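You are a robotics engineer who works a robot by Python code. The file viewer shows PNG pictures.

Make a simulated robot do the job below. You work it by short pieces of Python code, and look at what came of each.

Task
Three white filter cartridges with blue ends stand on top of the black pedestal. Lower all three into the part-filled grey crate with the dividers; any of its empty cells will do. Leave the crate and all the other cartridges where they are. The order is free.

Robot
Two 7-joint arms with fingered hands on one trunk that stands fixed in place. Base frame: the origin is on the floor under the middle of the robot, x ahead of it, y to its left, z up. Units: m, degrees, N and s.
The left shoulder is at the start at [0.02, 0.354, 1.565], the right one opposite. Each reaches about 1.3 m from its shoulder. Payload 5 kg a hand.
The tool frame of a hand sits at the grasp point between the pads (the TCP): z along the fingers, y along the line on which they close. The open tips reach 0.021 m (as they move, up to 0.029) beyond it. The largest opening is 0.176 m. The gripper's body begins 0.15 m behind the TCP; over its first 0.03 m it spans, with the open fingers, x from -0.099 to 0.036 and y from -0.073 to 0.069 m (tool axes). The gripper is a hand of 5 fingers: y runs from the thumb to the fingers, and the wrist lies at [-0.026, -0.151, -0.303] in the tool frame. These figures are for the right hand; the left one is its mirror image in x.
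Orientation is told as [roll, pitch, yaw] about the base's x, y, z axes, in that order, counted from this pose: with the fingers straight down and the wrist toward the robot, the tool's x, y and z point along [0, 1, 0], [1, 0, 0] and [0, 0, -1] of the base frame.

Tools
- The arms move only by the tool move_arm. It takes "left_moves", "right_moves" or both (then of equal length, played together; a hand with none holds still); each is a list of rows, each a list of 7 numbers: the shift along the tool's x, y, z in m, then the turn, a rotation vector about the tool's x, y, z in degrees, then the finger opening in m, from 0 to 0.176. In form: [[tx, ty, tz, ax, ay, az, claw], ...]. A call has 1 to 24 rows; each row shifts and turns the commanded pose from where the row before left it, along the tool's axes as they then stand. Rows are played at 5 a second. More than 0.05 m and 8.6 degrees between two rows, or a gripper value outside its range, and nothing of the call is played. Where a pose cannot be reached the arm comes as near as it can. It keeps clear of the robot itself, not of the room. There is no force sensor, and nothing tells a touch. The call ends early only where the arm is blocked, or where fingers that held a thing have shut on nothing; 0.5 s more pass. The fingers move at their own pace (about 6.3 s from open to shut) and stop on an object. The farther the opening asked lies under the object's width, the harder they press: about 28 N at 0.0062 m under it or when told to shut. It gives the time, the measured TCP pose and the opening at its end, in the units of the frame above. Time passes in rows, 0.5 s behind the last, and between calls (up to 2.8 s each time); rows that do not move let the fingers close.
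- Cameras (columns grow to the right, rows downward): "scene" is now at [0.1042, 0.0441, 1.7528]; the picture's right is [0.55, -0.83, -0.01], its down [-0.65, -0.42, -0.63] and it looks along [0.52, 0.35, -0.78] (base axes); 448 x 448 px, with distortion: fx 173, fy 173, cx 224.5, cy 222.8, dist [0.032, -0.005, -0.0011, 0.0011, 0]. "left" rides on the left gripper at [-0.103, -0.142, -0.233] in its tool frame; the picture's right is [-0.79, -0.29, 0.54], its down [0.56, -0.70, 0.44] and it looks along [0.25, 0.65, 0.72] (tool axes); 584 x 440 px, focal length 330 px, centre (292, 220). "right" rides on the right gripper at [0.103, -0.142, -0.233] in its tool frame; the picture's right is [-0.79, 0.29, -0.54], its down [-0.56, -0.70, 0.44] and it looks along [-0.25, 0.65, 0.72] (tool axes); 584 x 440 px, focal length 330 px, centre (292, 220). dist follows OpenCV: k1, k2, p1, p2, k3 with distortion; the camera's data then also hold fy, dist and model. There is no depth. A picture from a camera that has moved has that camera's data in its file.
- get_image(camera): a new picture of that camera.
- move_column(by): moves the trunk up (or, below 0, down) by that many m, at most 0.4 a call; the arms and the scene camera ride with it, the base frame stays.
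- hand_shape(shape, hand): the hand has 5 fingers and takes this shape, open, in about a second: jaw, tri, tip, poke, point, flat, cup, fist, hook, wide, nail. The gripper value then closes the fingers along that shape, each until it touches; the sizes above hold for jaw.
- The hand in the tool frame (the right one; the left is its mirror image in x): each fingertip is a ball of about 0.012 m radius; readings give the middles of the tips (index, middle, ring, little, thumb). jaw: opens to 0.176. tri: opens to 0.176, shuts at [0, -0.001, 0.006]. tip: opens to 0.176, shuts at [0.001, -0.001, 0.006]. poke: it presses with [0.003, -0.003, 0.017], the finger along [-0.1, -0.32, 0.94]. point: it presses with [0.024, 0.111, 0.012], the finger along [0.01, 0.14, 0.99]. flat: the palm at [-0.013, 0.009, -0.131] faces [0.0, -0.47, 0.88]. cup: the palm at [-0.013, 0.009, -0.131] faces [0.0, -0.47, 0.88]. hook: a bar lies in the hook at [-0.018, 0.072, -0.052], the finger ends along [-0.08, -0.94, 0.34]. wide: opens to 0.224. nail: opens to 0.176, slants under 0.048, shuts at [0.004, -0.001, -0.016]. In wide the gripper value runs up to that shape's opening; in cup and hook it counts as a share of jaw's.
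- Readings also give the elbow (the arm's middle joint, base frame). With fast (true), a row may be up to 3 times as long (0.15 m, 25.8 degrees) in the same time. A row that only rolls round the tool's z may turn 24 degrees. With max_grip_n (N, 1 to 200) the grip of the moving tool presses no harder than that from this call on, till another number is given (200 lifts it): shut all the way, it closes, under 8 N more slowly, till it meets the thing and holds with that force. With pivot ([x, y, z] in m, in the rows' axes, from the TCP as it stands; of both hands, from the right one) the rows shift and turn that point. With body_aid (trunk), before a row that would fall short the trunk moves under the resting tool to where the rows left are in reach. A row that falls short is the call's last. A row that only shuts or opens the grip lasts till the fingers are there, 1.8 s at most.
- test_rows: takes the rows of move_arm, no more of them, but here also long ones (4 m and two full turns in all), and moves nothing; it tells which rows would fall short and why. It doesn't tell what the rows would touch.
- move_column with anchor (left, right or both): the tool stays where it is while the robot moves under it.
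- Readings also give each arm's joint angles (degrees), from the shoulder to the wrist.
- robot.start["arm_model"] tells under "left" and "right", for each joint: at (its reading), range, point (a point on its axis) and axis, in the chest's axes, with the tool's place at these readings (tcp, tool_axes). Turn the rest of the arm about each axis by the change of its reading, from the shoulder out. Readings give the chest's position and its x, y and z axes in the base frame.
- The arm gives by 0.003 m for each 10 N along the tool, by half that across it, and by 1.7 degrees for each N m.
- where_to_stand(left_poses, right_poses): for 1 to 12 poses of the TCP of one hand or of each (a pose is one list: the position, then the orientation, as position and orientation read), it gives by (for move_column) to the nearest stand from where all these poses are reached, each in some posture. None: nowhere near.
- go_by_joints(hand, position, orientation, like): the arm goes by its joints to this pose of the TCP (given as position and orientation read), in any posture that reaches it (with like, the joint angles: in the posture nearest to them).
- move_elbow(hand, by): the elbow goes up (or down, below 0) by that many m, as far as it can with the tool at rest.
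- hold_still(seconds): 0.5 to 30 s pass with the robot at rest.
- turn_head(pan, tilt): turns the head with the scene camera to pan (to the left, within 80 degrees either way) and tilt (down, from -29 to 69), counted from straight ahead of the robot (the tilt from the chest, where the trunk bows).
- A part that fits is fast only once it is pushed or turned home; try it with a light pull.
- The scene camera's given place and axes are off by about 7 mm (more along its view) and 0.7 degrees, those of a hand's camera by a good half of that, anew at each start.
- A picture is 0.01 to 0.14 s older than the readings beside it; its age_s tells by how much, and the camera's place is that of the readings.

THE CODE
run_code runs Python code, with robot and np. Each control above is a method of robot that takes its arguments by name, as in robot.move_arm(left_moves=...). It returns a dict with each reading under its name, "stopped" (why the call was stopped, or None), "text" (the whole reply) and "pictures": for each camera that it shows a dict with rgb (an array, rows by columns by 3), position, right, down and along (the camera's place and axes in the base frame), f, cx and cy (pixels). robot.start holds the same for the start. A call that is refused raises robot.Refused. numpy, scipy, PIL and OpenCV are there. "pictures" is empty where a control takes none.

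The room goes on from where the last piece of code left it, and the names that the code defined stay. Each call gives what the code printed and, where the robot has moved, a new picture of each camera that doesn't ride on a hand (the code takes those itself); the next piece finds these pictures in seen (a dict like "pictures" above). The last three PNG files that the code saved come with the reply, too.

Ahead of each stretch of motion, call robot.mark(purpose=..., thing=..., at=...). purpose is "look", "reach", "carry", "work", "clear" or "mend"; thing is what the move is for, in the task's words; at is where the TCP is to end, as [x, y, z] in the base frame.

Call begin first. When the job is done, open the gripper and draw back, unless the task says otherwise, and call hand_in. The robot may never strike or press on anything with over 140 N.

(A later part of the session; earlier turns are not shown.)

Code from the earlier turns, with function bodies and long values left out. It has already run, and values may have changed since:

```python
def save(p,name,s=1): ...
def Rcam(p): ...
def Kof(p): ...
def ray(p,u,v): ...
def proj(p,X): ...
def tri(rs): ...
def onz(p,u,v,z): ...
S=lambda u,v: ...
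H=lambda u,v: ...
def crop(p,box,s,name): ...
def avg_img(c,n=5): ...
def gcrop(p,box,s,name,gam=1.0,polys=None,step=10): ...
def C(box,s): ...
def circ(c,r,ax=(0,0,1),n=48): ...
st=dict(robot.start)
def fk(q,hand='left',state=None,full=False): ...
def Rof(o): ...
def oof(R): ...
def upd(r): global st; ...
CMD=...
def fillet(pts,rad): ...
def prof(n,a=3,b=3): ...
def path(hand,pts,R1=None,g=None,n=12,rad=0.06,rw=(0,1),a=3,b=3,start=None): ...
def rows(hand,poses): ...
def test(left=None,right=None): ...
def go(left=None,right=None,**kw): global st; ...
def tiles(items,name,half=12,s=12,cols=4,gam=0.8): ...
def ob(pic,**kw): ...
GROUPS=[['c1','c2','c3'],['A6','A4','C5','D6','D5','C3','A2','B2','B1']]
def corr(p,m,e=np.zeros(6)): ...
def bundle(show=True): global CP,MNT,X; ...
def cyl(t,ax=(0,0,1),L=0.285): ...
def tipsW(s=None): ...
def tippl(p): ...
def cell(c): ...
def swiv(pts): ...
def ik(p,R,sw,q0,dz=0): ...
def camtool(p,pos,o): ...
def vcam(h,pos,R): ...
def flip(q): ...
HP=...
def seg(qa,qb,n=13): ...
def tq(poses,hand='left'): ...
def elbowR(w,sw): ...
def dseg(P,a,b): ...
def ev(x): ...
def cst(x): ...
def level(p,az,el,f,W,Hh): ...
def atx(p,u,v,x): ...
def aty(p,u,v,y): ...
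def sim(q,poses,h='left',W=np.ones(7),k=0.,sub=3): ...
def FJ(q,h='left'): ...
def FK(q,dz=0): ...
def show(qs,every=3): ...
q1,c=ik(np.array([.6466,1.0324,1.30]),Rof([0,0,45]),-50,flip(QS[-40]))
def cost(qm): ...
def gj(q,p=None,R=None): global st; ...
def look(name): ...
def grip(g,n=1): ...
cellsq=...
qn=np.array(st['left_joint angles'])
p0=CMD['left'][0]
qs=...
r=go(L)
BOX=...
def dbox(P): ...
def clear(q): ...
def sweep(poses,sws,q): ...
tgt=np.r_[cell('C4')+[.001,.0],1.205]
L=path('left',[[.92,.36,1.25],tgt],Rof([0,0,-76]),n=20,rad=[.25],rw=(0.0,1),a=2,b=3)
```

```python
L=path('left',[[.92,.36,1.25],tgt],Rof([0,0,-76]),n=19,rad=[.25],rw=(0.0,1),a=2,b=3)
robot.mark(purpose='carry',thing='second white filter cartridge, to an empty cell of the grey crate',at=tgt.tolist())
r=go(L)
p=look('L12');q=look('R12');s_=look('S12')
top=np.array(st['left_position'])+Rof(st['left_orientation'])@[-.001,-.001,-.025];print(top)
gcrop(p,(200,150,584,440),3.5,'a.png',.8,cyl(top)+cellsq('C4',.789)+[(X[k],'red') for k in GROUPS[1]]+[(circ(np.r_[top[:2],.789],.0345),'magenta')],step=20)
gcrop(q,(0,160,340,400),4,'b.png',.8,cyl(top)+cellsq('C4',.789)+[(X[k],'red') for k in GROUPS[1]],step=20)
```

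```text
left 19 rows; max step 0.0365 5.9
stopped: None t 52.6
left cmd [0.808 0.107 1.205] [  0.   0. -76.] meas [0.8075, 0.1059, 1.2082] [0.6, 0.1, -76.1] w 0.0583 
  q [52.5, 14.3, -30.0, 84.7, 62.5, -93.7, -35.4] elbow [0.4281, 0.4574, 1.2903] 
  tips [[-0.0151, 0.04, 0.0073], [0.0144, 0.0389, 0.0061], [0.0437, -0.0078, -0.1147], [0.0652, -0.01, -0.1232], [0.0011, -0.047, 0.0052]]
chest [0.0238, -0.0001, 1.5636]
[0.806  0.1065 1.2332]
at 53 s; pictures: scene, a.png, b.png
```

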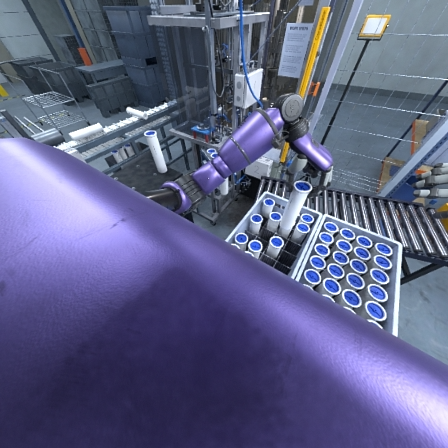

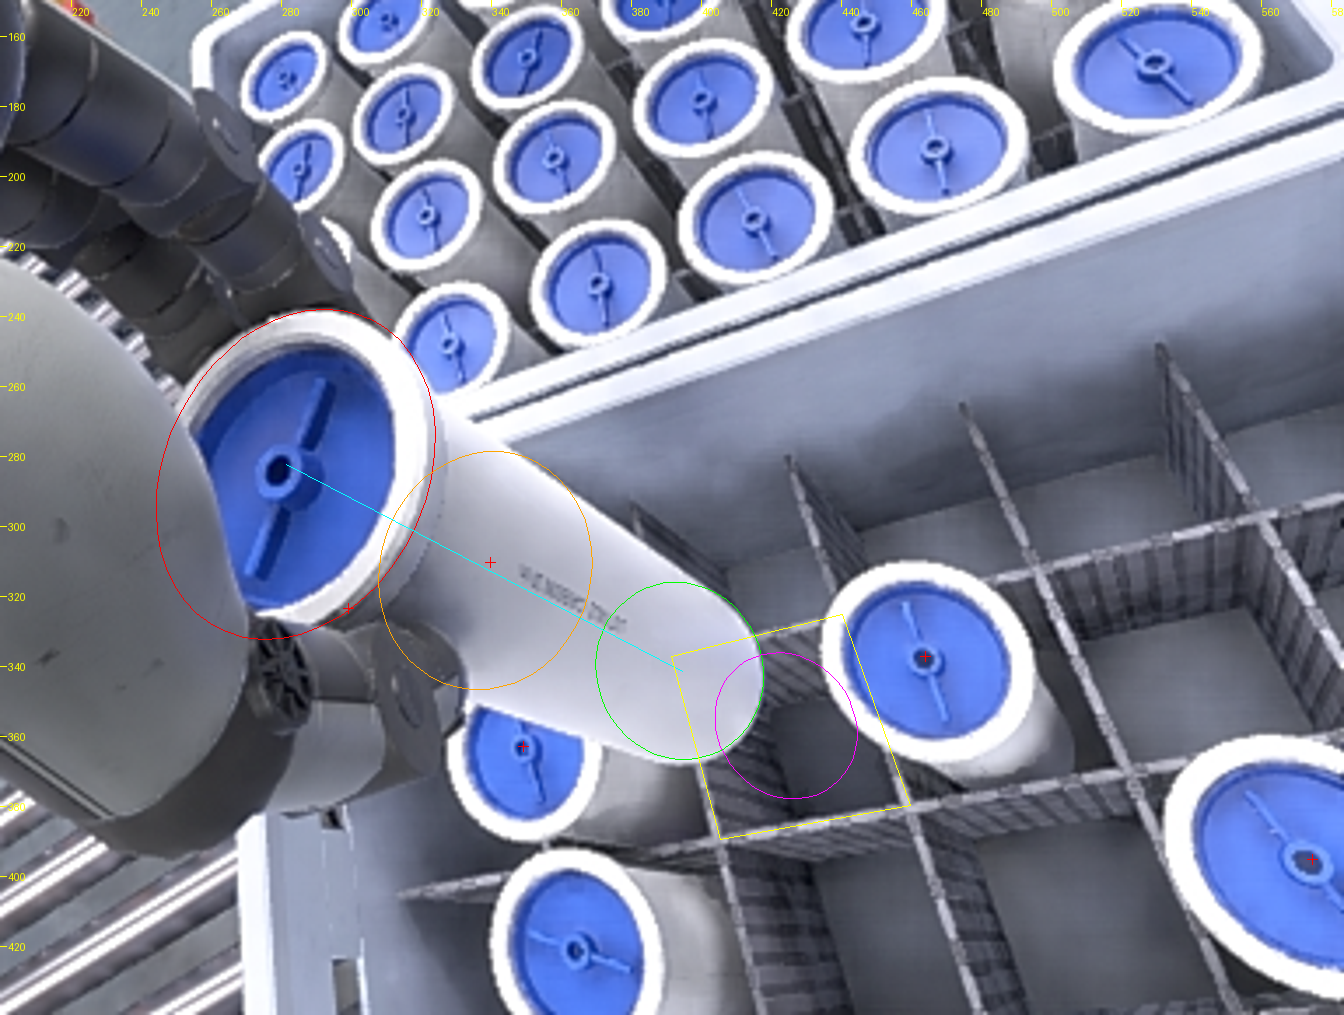

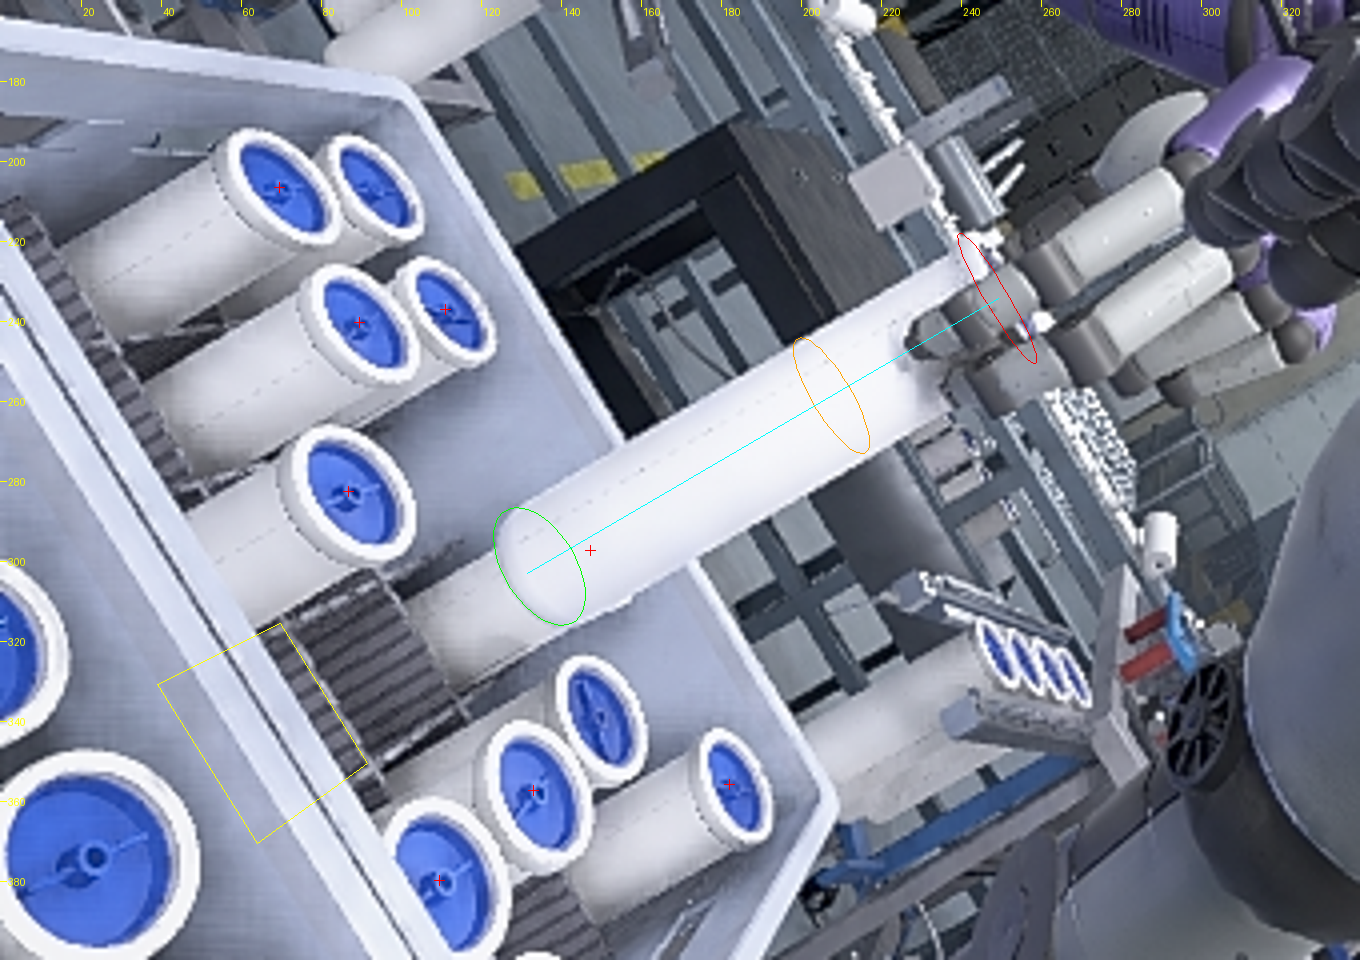

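```python
tgt=np.array([.811,.107,.860])
L=path('left',[tgt],n=16,a=2,b=6);show(sim(st['left_joint angles'],L),8)
robot.mark(purpose='carry',thing='second white filter cartridge, down into its cell',at=tgt.tolist())
r=go(L)
p=look('L13');q=look('R13')
top=np.array(st['left_position'])+Rof(st['left_orientation'])@[-.001,-.001,-.026];print(top)
gcrop(p,(200,100,584,440),3,'a.png',.8,cyl(top)[:1]+cellsq('C4',.789)+[(X[k],'red') for k in GROUPS[1]],step=20)
gcrop(q,(0,200,300,440),4,'b.png',.8,cyl(np.r_[top[:2],.8886])[:1]+[cyl(X[k])[0] for k in GROUPS[1]],step=20)
```

```text
7 [0.81 0.11 1.  ] [ 42.  14. -33.  75.  59. -80. -47.] sw 32 el [0.39 0.45 1.22]
   15 [0.81 0.11 0.86] [ 39.  11. -34.  61.  58. -69. -59.] sw 31 el [0.37 0.42 1.19]
left 16 rows; max step 0.0294 0.0
stopped: None t 56.2
left cmd [0.811 0.107 0.86 ] [  0.   0. -76.] meas [0.813, 0.1066, 0.8634] [0.3, -0.3, -76.1] w 0.0583 
  q [38.7, 10.8, -33.6, 62.0, 58.7, -69.0, -58.7] elbow [0.3505, 0.4282, 1.1969] 
  tips [[-0.0151, 0.04, 0.0073], [0.0158, 0.0388, 0.0069], [0.0437, -0.0078, -0.1147], [0.0652, -0.01, -0.1232], [-0.0001, -0.0471, 0.0046]]
chest [0.0239, -0.0001, 1.5636]
[0.8116 0.1074 0.8894]
at 56 s; pictures: scene, a.png, b.png
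```

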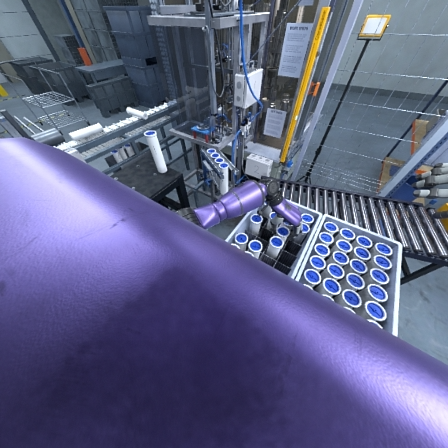

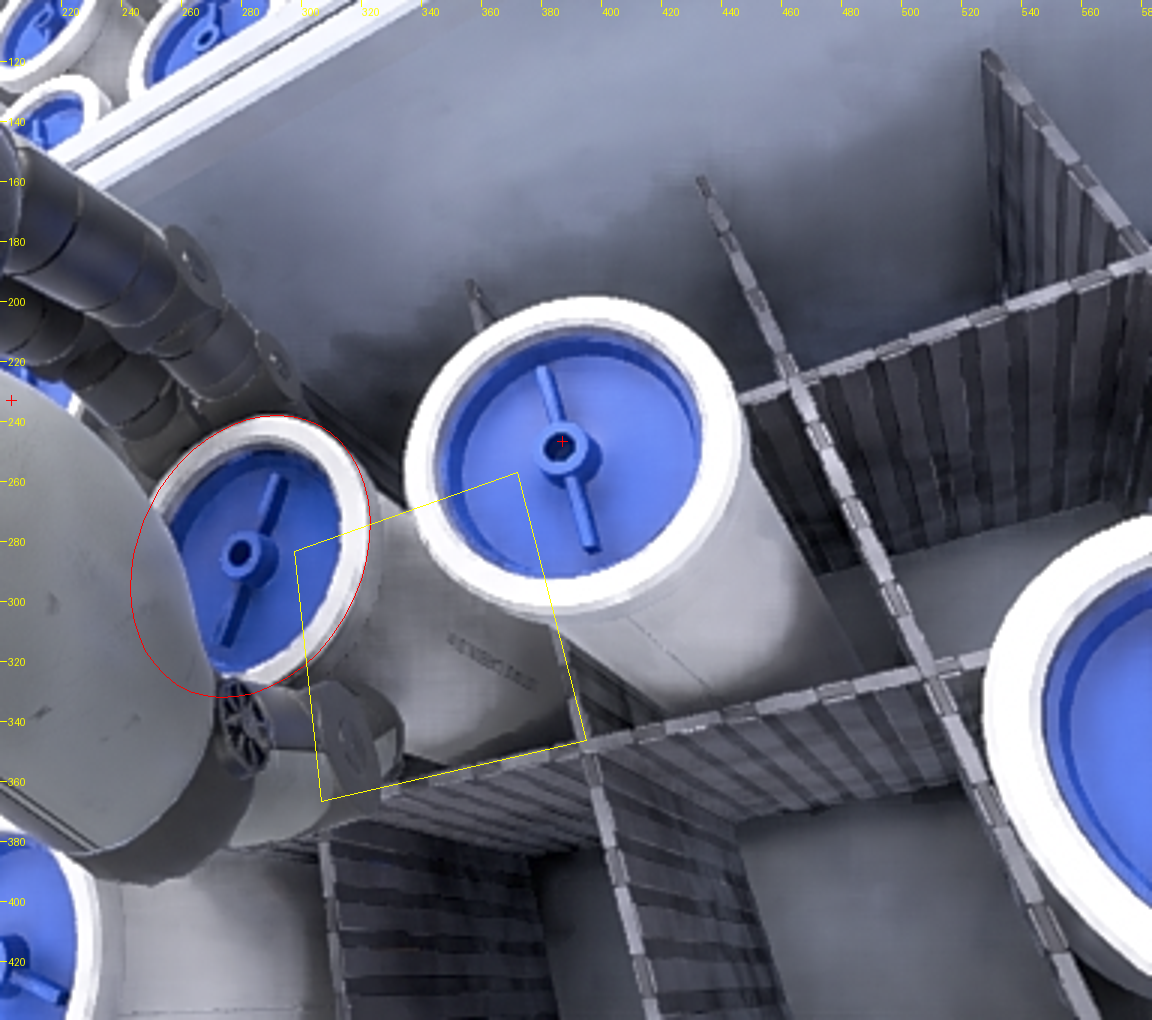

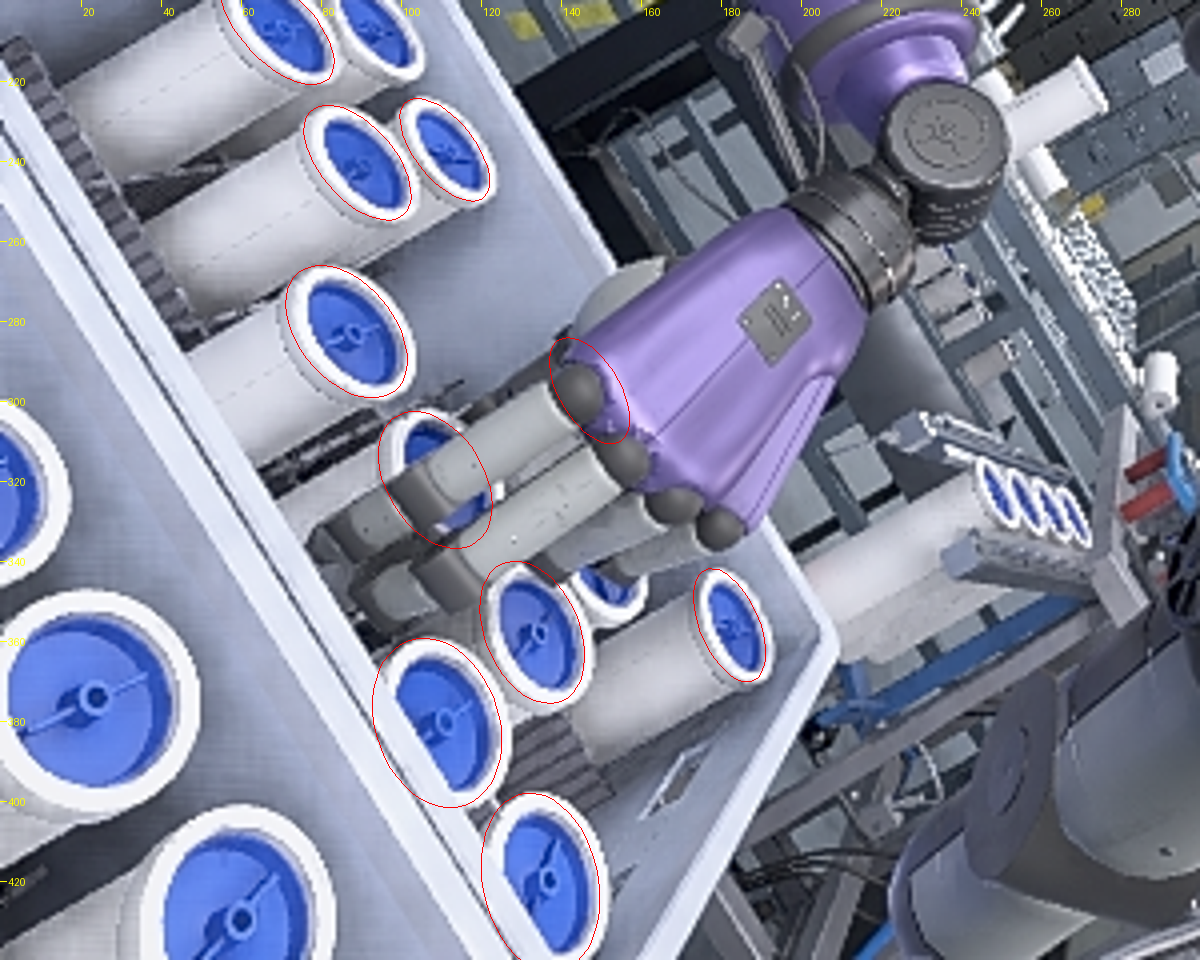

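```python
p0=CMD['left'][0]-[0,0,.002];R_=CMD['left'][1]
robot.mark(purpose='clear',thing='second white filter cartridge, seated in its cell',at=[p0[0],p0[1],1.0])
L=[[p0,R_,.05],[p0,R_,.099]]
U=path('left',[[p0[0],p0[1],1.0]],n=7,a=3,b=2,start=L[-1])
for u in U[4:]: u[2]=.11
r=go(L+U)
p=look('L14')
gcrop(p,(200,100,584,440),3,'a.png',.8,cyl(np.r_[.811,.107,.8886])+cellsq('C4',.789)+[(X[k],'red') for k in GROUPS[1]],step=20)
qa=np.array(st['left_joint angles'])
c3=X['c3']
for th in [6,8,10,12]:
    print(th,[(yaw,tq([[np.array([.92,.6,1.28]),Rof([0,-5,0]),.11],[np.r_[c3[:2],1.3],Rof([0,-th,yaw]),.11],[np.r_[c3[:2],1.182],Rof([0,-th,yaw]),.11]])) for yaw in(38,45,52)])
sweep([[np.r_[c3[:2],z],Rof([0,-10,45]),0] for z in(1.3,1.182)],[-30,-10,0,15,30,60],q1)
qb,_=ik(np.r_[c3[:2],1.31],Rof([0,-10,45]),-3,q1)
p,dev,hp,el,F=seg(qa,qb,11); print(' dev',dev,qb.round(0))
for i in range(11): print('   ',p[i].round(3),oof(F[i][1]).round(0),'minz',hp[i,:,2].min().round(3),'maxx',hp[i,:,0].max().round(3),'el',el[i].round(2),round(clear(qa+(qb-qa)*i/10),3))
```

```text
left 9 rows; max step 0.0333 0.0
stopped: None t 59.4
left cmd [0.811 0.107 1.   ] [  0.   0. -76.] meas [0.8129, 0.1063, 1.0051] [0.6, -0.5, -76.1] w 0.1097 
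  q [42.0, 13.7, -32.5, 75.5, 58.9, -79.2, -47.7] elbow [0.3714, 0.453, 1.2208] 
  tips [[-0.0145, 0.0669, 0.0069], [0.0158, 0.0669, 0.007], [0.0434, -0.0122, -0.0971], [0.0638, -0.014, -0.1092], [0.0002, -0.0698, 0.0052]]
chest [0.0237, 0.0, 1.5636]
6 [(38, 'OK'), (45, 'OK'), (52, 'OK')]
8 [(38, 'OK'), (45, 'OK'), (52, 'OK')]
10 [(38, 'OK'), (45, 'OK'), (52, 'OK')]
12 [(38, 'OK'), (45, 'OK'), (52, 'OK')]
[0.81 1.13 1.3 ] [  0. -10.  45.] -30:0.09/j2 31/j6 -69 -10:0.07/j2 38/j6 -71 0:0.06/j2 41/j6 -71 15:0.05/j2 47/j6 -70 30:0.03/j2 54/j6 -68 60:0.00/j2 66/j6 -61
[0.81 1.13 1.18] [  0. -10.  45.] -30:0.09/j2 29/j6 -61 -10:0.07/j2 35/j6 -62 0:0.06/j2 38/j6 -63 15:0.05/j2 44/j6 -62 30:0.03/j2 50/j6 -60 60:0.00/j2 62/j6 -53
 dev 0.17600187323941566 [ 58.  40.  26.  53.  -1. -72.  -3.]
    [0.812 0.105 1.005] [  1.  -1. -76.] minz 0.998 maxx 0.898 el [0.39 0.45 1.22] 0.133
    [0.878 0.206 1.028] [  3.   1. -64.] minz 1.018 maxx 0.954 el [0.39 0.48 1.23] 0.127
    [0.93  0.314 1.056] [  5.   2. -51.] minz 1.046 maxx 0.993 el [0.4  0.5  1.25] 0.121
    [0.965 0.426 1.089] [  7.   2. -38.] minz 1.079 maxx 1.033 el [0.4  0.53 1.26] 0.115
    [0.985 0.539 1.125] [  9.   0. -26.] minz 1.115 maxx 1.062 el [0.4  0.55 1.28] 0.108
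    [0.989 0.651 1.162] [ 10.  -2. -13.] minz 1.154 maxx 1.073 el [0.4  0.58 1.3 ] 0.102
    [0.978 0.759 1.198] [ 9. -4. -1.] minz 1.189 maxx 1.063 el [0.4  0.6  1.32] 0.095
    [0.953 0.863 1.232] [ 8. -6. 11.] minz 1.22 maxx 1.036 el [0.4  0.62 1.34] 0.089
    [0.916 0.959 1.263] [ 6. -8. 22.] minz 1.248 maxx 0.993 el [0.39 0.65 1.36] 0.082
    [0.869 1.047 1.289] [ 3. -9. 34.] minz 1.273 maxx 0.937 el [0.38 0.67 1.37] 0.074
    [0.814 1.126 1.31 ] [  0. -10.  45.] minz 1.293 maxx 0.874 el [0.37 0.69 1.39] 0.066
at 59 s; pictures: scene, a.png
```

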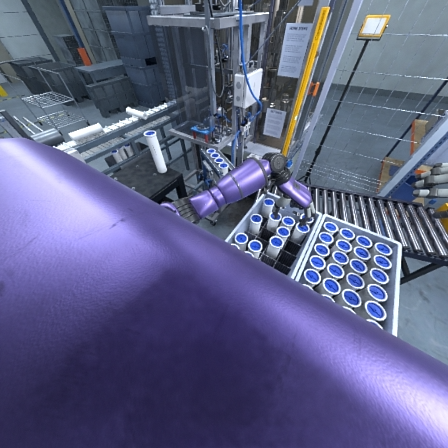

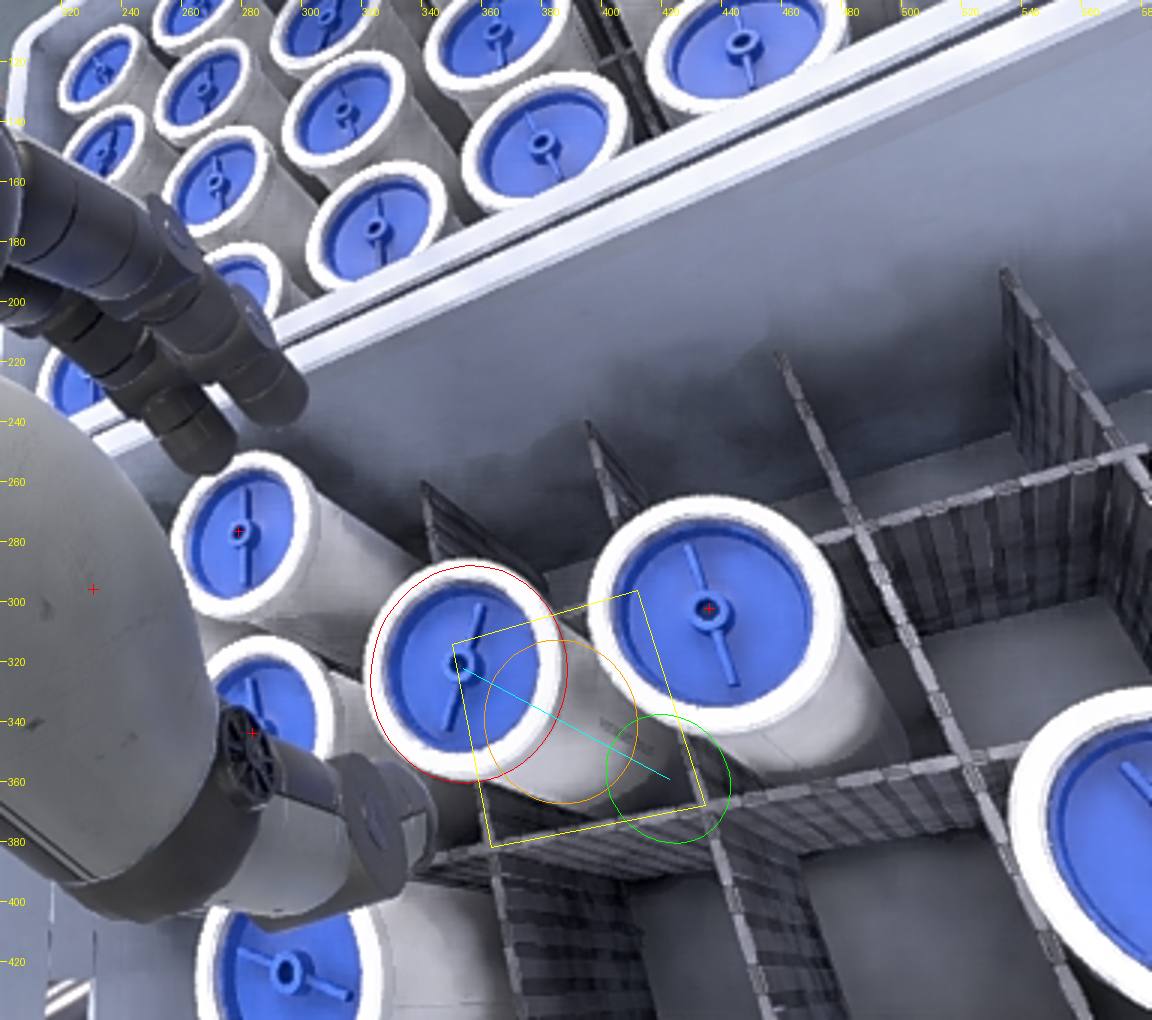

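```python
hov=np.r_[c3[:2]-[.001,.001],1.275]
L=path('left',[[.99,.62,1.25],hov+[.035,-.08,.015],hov],Rof([0,-6,45]),n=24,rad=[.45,.05],rw=(0.03,.97),a=1.5,b=2)
test(L+[[np.r_[hov[:2],1.18],L[-1][1],.11]])
qs=sim(qa,L+path('left',[np.r_[hov[:2],1.183]],n=4,start=L[-1]))
for i,q in enumerate(qs):
    f=FJ(q);hp=f[0]+HP@f[1].T;print(i,f[0].round(3),q.round(0),round(swiv(f[2])),round(clear(q),3),'minz',hp[:,2].min().round(3))
sweep([[np.r_[c3[:2],z],Rof([0,-6,45]),0] for z in(1.275,1.183)],[0,15,30,45,60,90],q1)
```

```text
left 25 rows; max step 0.095 5.86
Traceback (most recent call last):
  File "code51", line 4, in <module>
    test(L+[[np.r_[hov[:2],1.18],L[-1][1],.11]])
    ~~~~^^^^^^^^^^^^^^^^^^^^^^^^^^^^^^^^^^^^^^^^
  File "code8", line 36, in test
    print(robot.test_rows(**kw)['text'])
          ~~~~~~~~~~~~~~~^^^^^^
Refused: the rows must be a list of 1 to 24 entries
at 59 s; pictures: none, as the robot has not moved
```

```python
test(L);print(tq(L[1::2]+[[np.r_[hov[:2],1.18],L[-1][1],.11]]))
qs=sim(qa,L+path('left',[np.r_[hov[:2],1.183]],n=4,start=L[-1]))
for i,q in enumerate(qs):
    f=FJ(q);hp=f[0]+HP@f[1].T;print(i,f[0].round(3),q.round(0),round(swiv(f[2])),round(clear(q),3),'minz',hp[:,2].min().round(3))
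sweep([[np.r_[c3[:2],z],Rof([0,-6,45]),0] for z in(1.275,1.183)],[0,15,30,45,60,90],q1)
```

```text
left 24 rows; max step 0.0505 5.86
every row is in reach
left fingertips at the last pose, as now bent (base frame): [[0.869, 1.162, 1.279], [0.848, 1.184, 1.279], [0.764, 1.14, 1.373], [0.747, 1.153, 1.385], [0.763, 1.077, 1.266]]
OK
0 [0.816 0.121 1.007] [ 43.  14. -32.  75.  60. -80. -48.] 33 0.132 minz 1.0
1 [0.827 0.154 1.023] [ 43.  16. -30.  75.  60. -81. -47.] 33 0.127 minz 1.016
2 [0.843 0.198 1.044] [ 43.  19. -28.  77.  59. -81. -43.] 33 0.12 minz 1.037
3 [0.858 0.241 1.065] [ 43.  21. -26.  79.  58. -81. -39.] 34 0.114 minz 1.059
4 [0.872 0.284 1.086] [ 43.  24. -24.  80.  57. -81. -36.] 34 0.108 minz 1.08
5 [0.886 0.329 1.107] [ 44.  26. -22.  80.  56. -80. -32.] 34 0.103 minz 1.1
6 [0.899 0.373 1.127] [ 44.  28. -20.  80.  55. -80. -29.] 34 0.098 minz 1.12
7 [0.91  0.418 1.146] [ 45.  30. -18.  80.  54. -80. -26.] 34 0.093 minz 1.139
8 [0.921 0.464 1.165] [ 46.  32. -16.  79.  52. -80. -23.] 34 0.088 minz 1.158
9 [0.929 0.51  1.184] [ 47.  33. -15.  78.  50. -80. -20.] 34 0.084 minz 1.176
10 [0.936 0.557 1.201] [ 47.  35. -13.  77.  48. -80. -17.] 33 0.08 minz 1.193
11 [0.941 0.604 1.217] [ 49.  37. -12.  75.  46. -79. -14.] 33 0.077 minz 1.209
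12 [0.943 0.653 1.232] [ 50.  38. -11.  73.  44. -79. -11.] 33 0.073 minz 1.223
13 [0.943 0.701 1.246] [ 50.  40. -10.  71.  42. -79.  -8.] 33 0.069 minz 1.236
14 [0.938 0.75  1.257] [ 51.  41.  -9.  70.  40. -78.  -6.] 32 0.065 minz 1.247
15 [0.929 0.799 1.266] [ 51.  43.  -8.  68.  38. -78.  -3.] 32 0.06 minz 1.256
16 [0.914 0.847 1.271] [ 51.  45.  -6.  67.  36. -77.   0.] 32 0.054 minz 1.261
17 [0.898 0.895 1.276] [ 51.  47.  -5.  66.  34. -77.   3.] 32 0.048 minz 1.265
18 [0.882 0.942 1.28 ] [ 51.  49.  -4.  64.  32. -76.   6.] 32 0.044 minz 1.269
19 [0.866 0.99  1.285] [ 52.  50.  -4.  60.  29. -75.   9.] 32 0.041 minz 1.273
20 [0.849 1.038 1.287] [ 54.  51.  -4.  57.  27. -74.  11.] 31 0.039 minz 1.275
21 [0.831 1.084 1.283] [ 55.  52.  -4.  52.  24. -72.  14.] 31 0.037 minz 1.27
22 [0.818 1.113 1.277] [ 56.  53.  -3.  49.  24. -70.  12.] 30 0.035 minz 1.265
23 [0.813 1.125 1.275] [ 57.  53.  -3.  47.  24. -69.  11.] 30 0.034 minz 1.263
24 [0.813 1.125 1.262] [ 55.  53.  -3.  47.  24. -68.  11.] 30 0.034 minz 1.249
25 [0.813 1.125 1.229] [ 53.  53.  -2.  47.  25. -65.  12.] 31 0.033 minz 1.217
26 [0.813 1.125 1.196] [ 51.  52.  -2.  46.  25. -63.  12.] 32 0.033 minz 1.184
27 [0.813 1.125 1.183] [ 50.  52.  -2.  45.  25. -62.  12.] 33 0.033 minz 1.171
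[0.81 1.13 1.27] [ 0. -6. 45.] 0:0.06/j2 42/j6 -71 15:0.05/j2 48/j6 -70 30:0.03/j2 53/j6 -68 45:0.02/j2 59/j6 -65 60:0.01/j2 64/j6 -61 90:0.01/j2 69/j6 -51
[0.81 1.13 1.18] [ 0. -6. 45.] 0:0.06/j2 40/j6 -64 15:0.05/j2 45/j6 -64 30:0.04/j2 51/j6 -62 45:0.02/j2 56/j6 -59 60:0.02/j2 61/j6 -55 90:0.01/j2 68/j6 -45
at 59 s; pictures: scene
```

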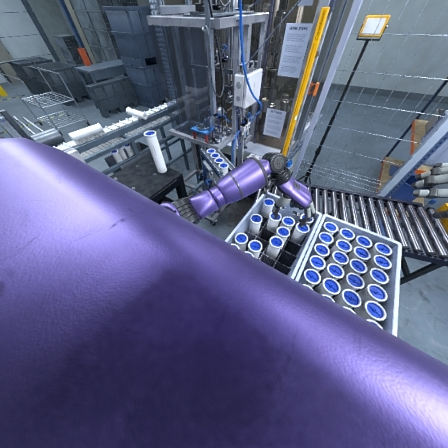

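```python
L=path('left',[[.93,.58,1.26]],Rof([0,-4,-14]),n=13,a=2,b=1.5)
qs=sim(qa,L);print([round(clear(q),2) for q in qs])
hov=np.r_[c3[:2]-[.001,.001],1.29]
qb,_=ik(hov,Rof([0,-10,45]),-3,q1)
p,dev,hp,el,F=seg(qs[-1],qb,11);print(dev,hp[...,2].min(),hp[...,0].max(),[round(clear(qs[-1]+(qb-qs[-1])*i/10),2) for i in range(11)])
robot.mark(purpose='reach',thing='third white filter cartridge (far one on the pedestal)',at=hov.tolist())
r=go(L)
if not r['stopped']:
    r=gj(qb,hov,Rof([0,-10,45]));print(clear(st['left_joint angles']))
    p=look('L15')
    gcrop(p,(200,150,500,440),3.5,'a.png',1.2,cyl(X['c3']),step=20)
    tiles([(k,p,proj(p,X[k])[0]) for k in ['c3']],'b.png')
```

```text
[np.float64(0.13), np.float64(0.13), np.float64(0.12), np.float64(0.11), np.float64(0.1), np.float64(0.1), np.float64(0.09), np.float64(0.09), np.float64(0.08), np.float64(0.08), np.float64(0.08), np.float64(0.08), np.float64(0.08)]
0.07592965354158603 1.2501289096409336 1.0297154315055268 [np.float64(0.08), np.float64(0.08), np.float64(0.08), np.float64(0.07), np.float64(0.07), np.float64(0.07), np.float64(0.07), np.float64(0.07), np.float64(0.07), np.float64(0.07), np.float64(0.07)]
left 13 rows; max step 0.0503 5.66
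Traceback (most recent call last):
  File "code53", line 8, in <module>
    r=go(L)
  File "code8", line 42, in go
    r=robot.move_arm(**kw)
Refused: row 3 steps farther than a row can; nothing moved
at 59 s; pictures: scene
```

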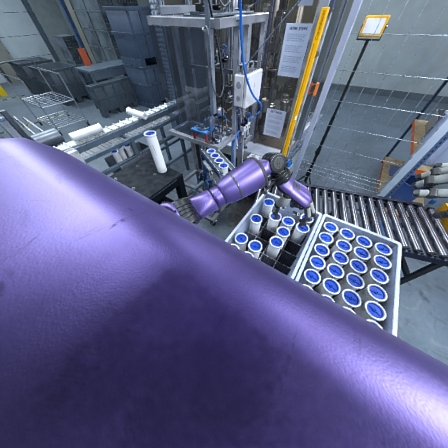

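```python
L=path('left',[[.93,.58,1.26]],Rof([0,-4,-14]),n=14,a=2,b=1.5)
robot.mark(purpose='reach',thing='third white filter cartridge (far one on the pedestal)',at=hov.tolist())
r=go(L)
if not r['stopped']:
    r=gj(qb,hov,Rof([0,-10,45]));print(clear(st['left_joint angles']))
    p=look('L15')
    gcrop(p,(200,150,500,440),3.5,'a.png',1.2,cyl(X['c3']),step=20)
    tiles([(k,p,proj(p,X[k])[0]) for k in ['c3']],'b.png')
```

```text
left 14 rows; max step 0.0461 5.19
stopped: None t 62.7
left cmd [0.93 0.58 1.26] [ -0.  -4. -14.] meas [0.9288, 0.5812, 1.2647] [-0.4, -4.2, -13.8] w 0.1098 
  q [49.2, 36.7, -10.6, 79.8, 47.1, -83.3, -9.1] elbow [0.3485, 0.6462, 1.3284] 
  tips [[-0.0145, 0.0669, 0.0069], [0.0158, 0.0669, 0.007], [0.0434, -0.0122, -0.0971], [0.0638, -0.014, -0.1092], [0.0002, -0.0698, 0.0052]]
chest [0.0237, -0.0002, 1.5637]
stopped: None t 64.9 cmd [0.8128 1.1248 1.29  ] [  0. -10.  45.] meas [0.8134, 1.1258, 1.2917] [-0.8, -10.2, 45.2] w 0.1098 
 like [ 56.4  39.8  27.   53.6  -0.8 -70.8  -3.1] q [55.4, 41.2, 25.0, 53.7, 2.2, -70.7, -1.4] elbow [0.3419, 0.6954, 1.3853]
0.06194247502953719
at 65 s; pictures: scene, a.png, b.png
```

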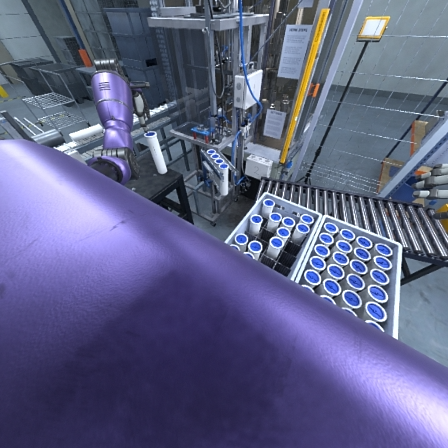

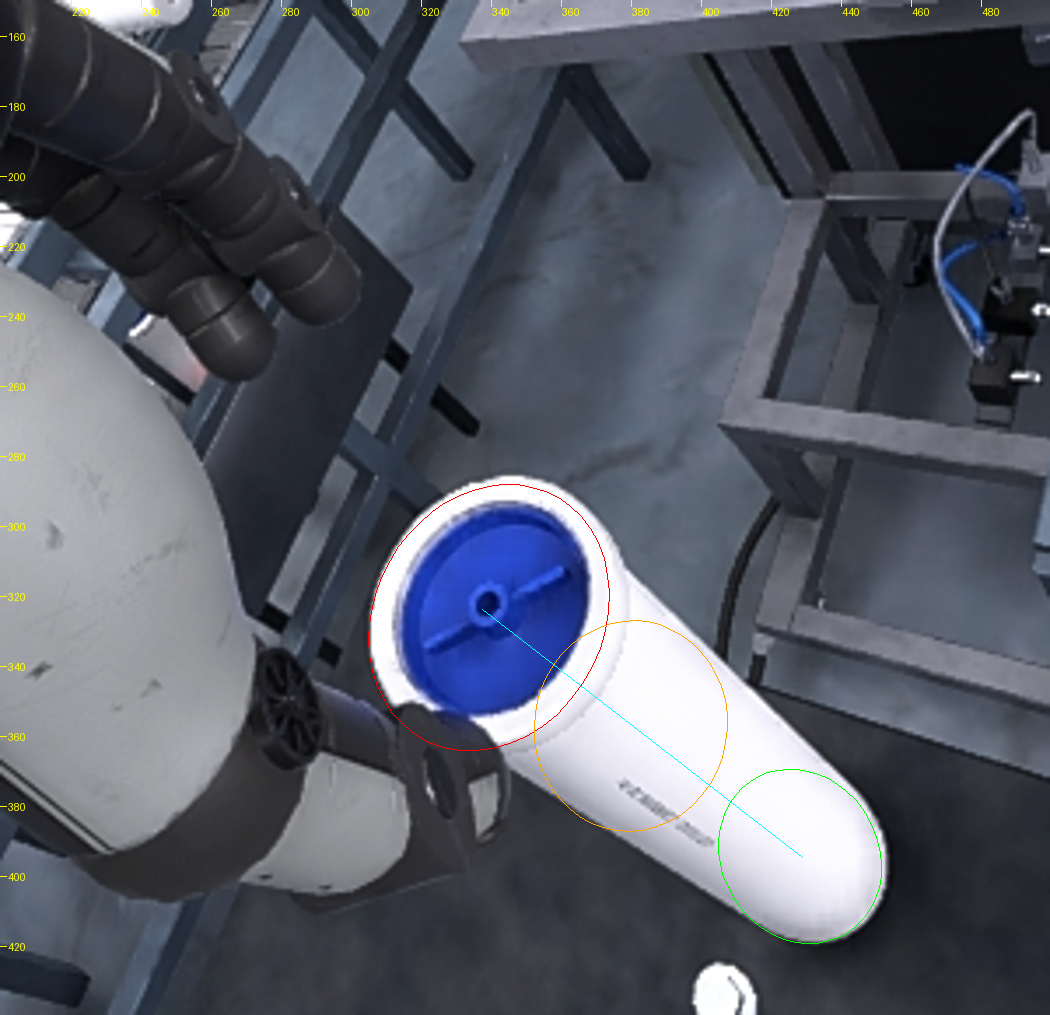

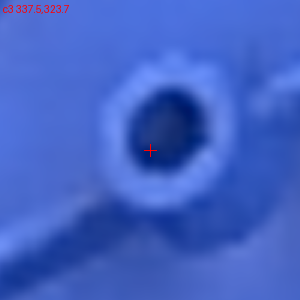

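```python
c3n=onz(CP['L15'],338.9,322.0,X['c3'][2]);print(c3n,X['c3'])
for th in [2,3,4,5,6]:
    L=path('left',[np.r_[c3n[:2],1.185]],Rof([0,-th,45]),n=6,a=1,b=3,rw=(0,.6))
    print(th,tq(L),sim(st['left_joint angles'],L)[-1].round(0))
```

```text
[0.8159 1.1249 1.2147] [0.8138 1.1258 1.2147]
2 OK [ 60.  42.  22.  36.   1. -65.  -2.]
3 OK [ 58.  42.  23.  38.   1. -65.  -2.]
4 OK [ 57.  41.  24.  41.   1. -65.  -2.]
5 OK [ 55.  41.  24.  43.   2. -65.  -1.]
6 OK [ 54.  41.  25.  44.   2. -64.  -1.]
at 65 s; pictures: scene
```

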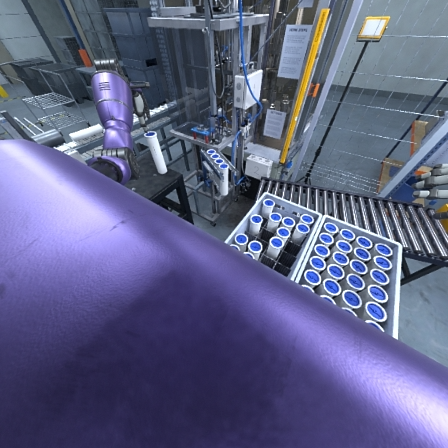

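```python
g=np.r_[c3n[:2]-[.0005,.0005],1.188]
for TH in [0,2]:
    L=path('left',[g],Rof([0,-TH,45]),g=.102,n=7,a=1,b=3,rw=(0,.6))
    if tq(L)=='OK': break
print(TH,sim(st['left_joint angles'],L)[-1].round(0))
robot.mark(purpose='reach',thing='third white filter cartridge (far one on the pedestal)',at=g.tolist())
r=go(L)
p=look('L16')
gcrop(p,(200,150,460,420),4,'a.png',1,cyl(c3n)+tippl(p),step=20)
print('centre in tool',Rof(st['left_orientation']).T@(c3n-st['left_position']))
```

```text
0 [ 64.  43.  21.  31.  -0. -65.  -2.]
left 7 rows; max step 0.0213 3.48
stopped: None t 66.8
left cmd [0.8154 1.1244 1.188 ] [ 0.  0. 45.] meas [0.8147, 1.1248, 1.1873] [-0.1, 0.5, 45.2] w 0.1014 
  q [64.6, 43.0, 20.2, 30.1, -0.4, -64.7, -1.8] elbow [0.3554, 0.7009, 1.4412] 
  tips [[-0.015, 0.0633, 0.0069], [0.0153, 0.0636, 0.0068], [0.0434, -0.0122, -0.0971], [0.0639, -0.0145, -0.1083], [-0.0005, -0.0646, 0.0047]]
chest [0.0234, -0.0003, 1.5634]
centre in tool [-0.0008  0.0007 -0.0274]
at 67 s; pictures: scene, a.png
```

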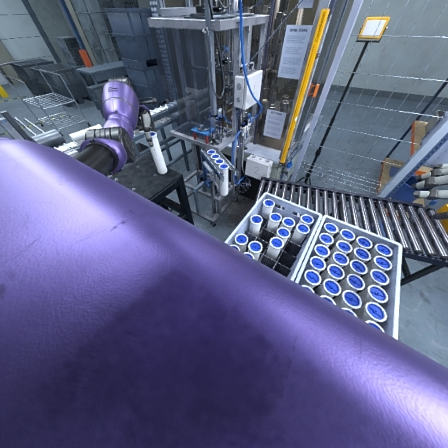

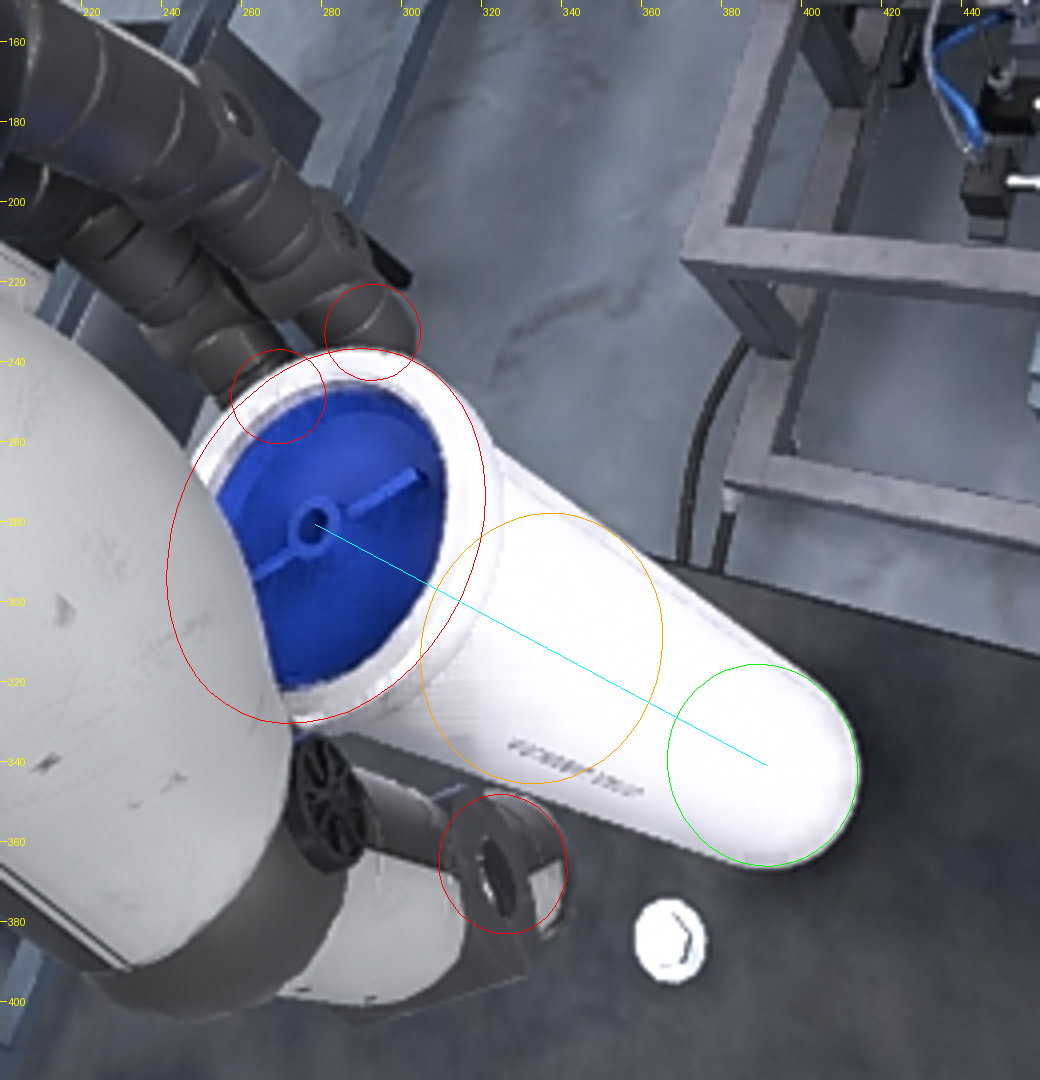

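```python
r=go(grip(0.05))
p=look('L17');gcrop(p,(200,150,460,420),3,'a.png',1,cyl(c3n)+tippl(p),step=20)
p0=CMD['left'][0];qn=st['left_joint angles']
L1_=path('left',[p0+[0,-.004,.06],[.92,.68,1.26]],Rof([0,0,20]),n=15,rad=[.055],rw=(0.05,1),a=3,b=2)
qs=sim(qn,L1_);show(qs,3);print([round(float(clear(q)),2) for q in qs]);test(L1_)
tgt=np.array([.715,.021,1.205])
L2_=path('left',[[.92,.25,1.24],tgt],Rof([0,0,1]),n=21,rad=[.28],a=2,b=3,start=L1_[-1])
sweep(L2_[::4]+[[np.r_[tgt[:2],z],L2_[-1][1],0] for z in(1.0,.86)],[20,40,55,70,90],qs[-1])
print(tq(L1_[2::3]+L2_[::2]+[[np.r_[tgt[:2],.858],L2_[-1][1],.05]]))
```

```text
left 1 rows; max step 0.0 0.0
stopped: None t 68.3
left cmd [0.8154 1.1244 1.188 ] [ 0.  0. 45.] meas [0.815, 1.1248, 1.1869] [-0.2, 0.5, 45.2] w 0.0598 
  q [64.6, 43.0, 20.2, 30.1, -0.3, -64.7, -1.8] elbow [0.3554, 0.7009, 1.4412] 
  tips [[-0.0163, 0.042, 0.0077], [0.0155, 0.0407, 0.0067], [0.0426, -0.0118, -0.1044], [0.063, -0.0134, -0.1151], [0.0006, -0.0462, 0.0048]]
chest [0.0235, -0.0003, 1.5634]
   2 [0.82 1.1  1.24] [ 64.  42.  20.  38.   0. -71.  -3.] sw -1 el [0.38 0.7  1.43]
   5 [0.85 0.99 1.25] [ 55.  35.  21.  58.   3. -82.  -3.] sw 1 el [0.39 0.65 1.36]
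   8 [0.87 0.87 1.25] [ 52.  29.  19.  69.   3. -89.  -2.] sw 2 el [0.4  0.6  1.32]
   11 [0.9  0.75 1.26] [ 50.  22.  16.  77.   3. -93.  -1.] sw 2 el [0.41 0.55 1.29]
   14 [0.92 0.68 1.26] [ 50.  19.  13.  79.   3. -94.  -0.] sw 2 el [0.42 0.52 1.29]
[0.06, 0.07, 0.07, 0.07, 0.08, 0.08, 0.09, 0.09, 0.1, 0.1, 0.1, 0.11, 0.12, 0.12, 0.12]
left 15 rows; max step 0.0403 2.15
every row is in reach
left fingertips at the last pose, as now bent (base frame): [[0.965, 0.679, 1.253], [0.953, 0.708, 1.253], [0.894, 0.716, 1.365], [0.886, 0.735, 1.375], [0.876, 0.664, 1.255]]
[0.92 0.67 1.26] [ 0.  0. 20.] 20:0.10/j2 29/j6 -93 40:0.07/j2 41/j6 -87 55:0.05/j2 50/j6 -81 70:0.04/j2 56/j6 -74 90:0.03/j2 60/j6 -62
[0.92 0.53 1.25] [ 0.  0. 16.] 20:0.11/j2 22/j6 -97 40:0.09/j2 35/j6 -92 55:0.07/j2 44/j6 -86 70:0.06/j2 50/j6 -78 90:0.05/j2 54/j6 -67
[0.9  0.37 1.24] [ 0.  0. 12.] 20:0.13/j2 15/j6 -101 40:0.11/j2 28/j6 -96 55:0.09/j2 36/j6 -91 70:0.08/j2 42/j6 -83 90:0.08/j2 46/j6 -72
[0.86 0.22 1.23] [0. 0. 8.] 20:0.15/j2 8/j6 -105 40:0.12/j2 20/j6 -101 55:0.11/j2 28/j6 -96 70:0.10/j2 34/j6 -89 90:0.10/j2 37/j6 -77
[0.77 0.09 1.22] [0. 0. 3.] 20:0.16/j2 1/j6 -110 40:0.14/j2 13/j6 -107 55:0.13/j2 21/j6 -102 70:0.13/j2 26/j6 -95 90:0.12/j2 28/j6 -84
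[0.72 0.02 1.2 ] [0. 0. 1.] 20:0.17/j2 -2/j6 -112 40:0.15/j2 9/j6 -111 55:0.14/j2 16/j6 -106 70:0.14/j2 20/j6 -99 90:0.14/j2 22/j6 -88
[0.72 0.02 1.  ] [0. 0. 1.] 20:0.13/j2 3/j6 -91 40:0.13/j2 13/j6 -91 55:0.13/j2 18/j6 -89 70:0.13/j2 20/j6 -85 90:0.14/j2 20/j6 -78
[0.72 0.02 0.86] [0. 0. 1.] 20:0.11/j2 4/j6 -76 40:0.12/j2 13/j6 -77 55:0.11/j2 17/j6 -76 70:0.13/j2 18/j6 -74 90:0.14/j2 16/j6 -69
OK
at 68 s; pictures: scene, a.png
```

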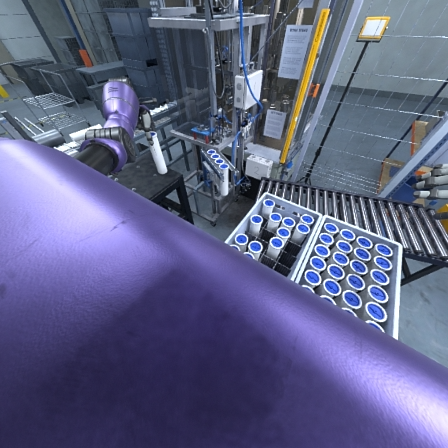

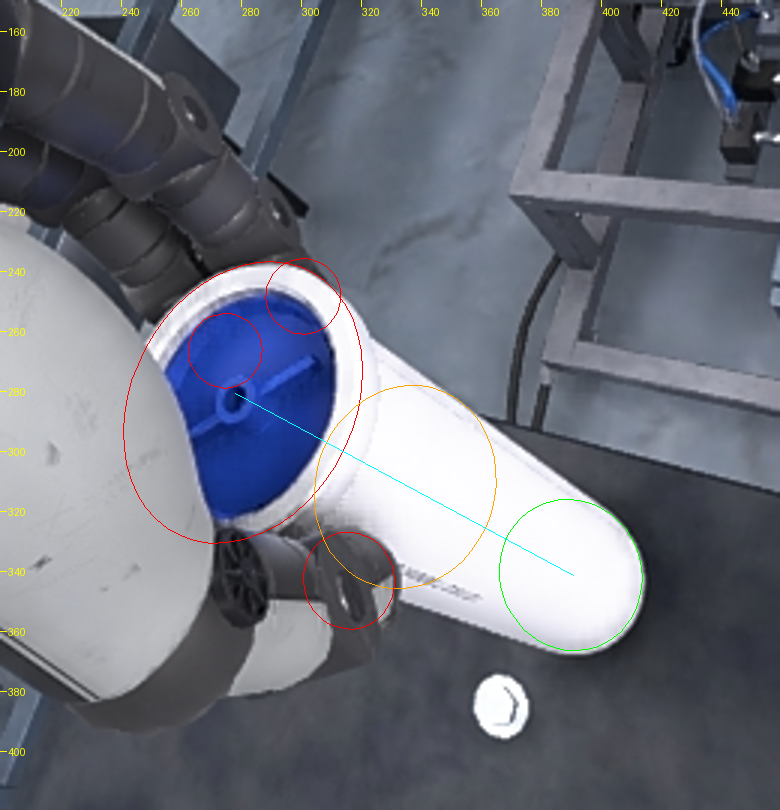

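```python
robot.mark(purpose='carry',thing='third white filter cartridge, to an empty cell of the grey crate',at=tgt.tolist())
r=go(path('left',[p0+[0,-.004,.06],[.92,.65,1.26]],Rof([0,0,18]),n=15,rad=[.055],rw=(0.05,1),a=3,b=2))
if not r['stopped'] and st['left_gripper_width']>.054:
    L=path('left',[[.92,.25,1.24],tgt],Rof([0,0,1]),n=20,rad=[.28],a=2,b=3)
    t=tq(L);print(t)
    if t=='OK':
        r=go(L);print(clear(st['left_joint angles']))
p=look('L18');q=look('R18')
top=np.array(st['left_position'])+Rof(st['left_orientation'])@[-.0005,0,-.0275];print(top)
gcrop(p,(200,150,584,440),3.5,'a.png',.8,cyl(top)+cellsq('D3',.789)+[(X[k],'red') for k in GROUPS[1]]+[(circ(np.r_[top[:2],.789],.0345),'magenta')],step=20)
gcrop(q,(0,130,340,370),4,'b.png',.8,cyl(top)+[(X[k],'red') for k in GROUPS[1]],step=20)
```

```text
left 15 rows; max step 0.0427 2.32
stopped: None t 71.7
left cmd [0.92 0.65 1.26] [ 0.  0. 18.] meas [0.9218, 0.6484, 1.2593] [0.5, 0.3, 18.1] w 0.0589 
  q [49.9, 17.0, 11.6, 80.9, 2.5, -95.4, -0.6] elbow [0.4069, 0.5084, 1.2827] 
  tips [[-0.0158, 0.0412, 0.0064], [0.0152, 0.039, 0.0075], [0.0439, -0.0083, -0.1159], [0.0654, -0.0098, -0.1244], [-0.0007, -0.0457, 0.0051]]
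chest [0.0229, -0.0025, 1.5652]
OK
left 20 rows; max step 0.0397 0.98
stopped: None t 76.1
left cmd [0.715 0.021 1.205] [0. 0. 1.] meas [0.7152, 0.0213, 1.2022] [0.2, -0.2, 1.3] w 0.0589 
  q [53.6, 12.5, -56.2, 110.6, 20.3, -108.7, 62.3] elbow [0.4295, 0.4325, 1.288] 
  tips [[-0.0159, 0.0418, 0.0067], [0.0152, 0.039, 0.0075], [0.0439, -0.0083, -0.1159], [0.0654, -0.0098, -0.1244], [-0.0007, -0.0457, 0.0051]]
chest [0.0234, -0.0013, 1.5635]
0.14687901215490268
[0.7151 0.0207 1.2297]
at 76 s; pictures: scene, a.png, b.png
```

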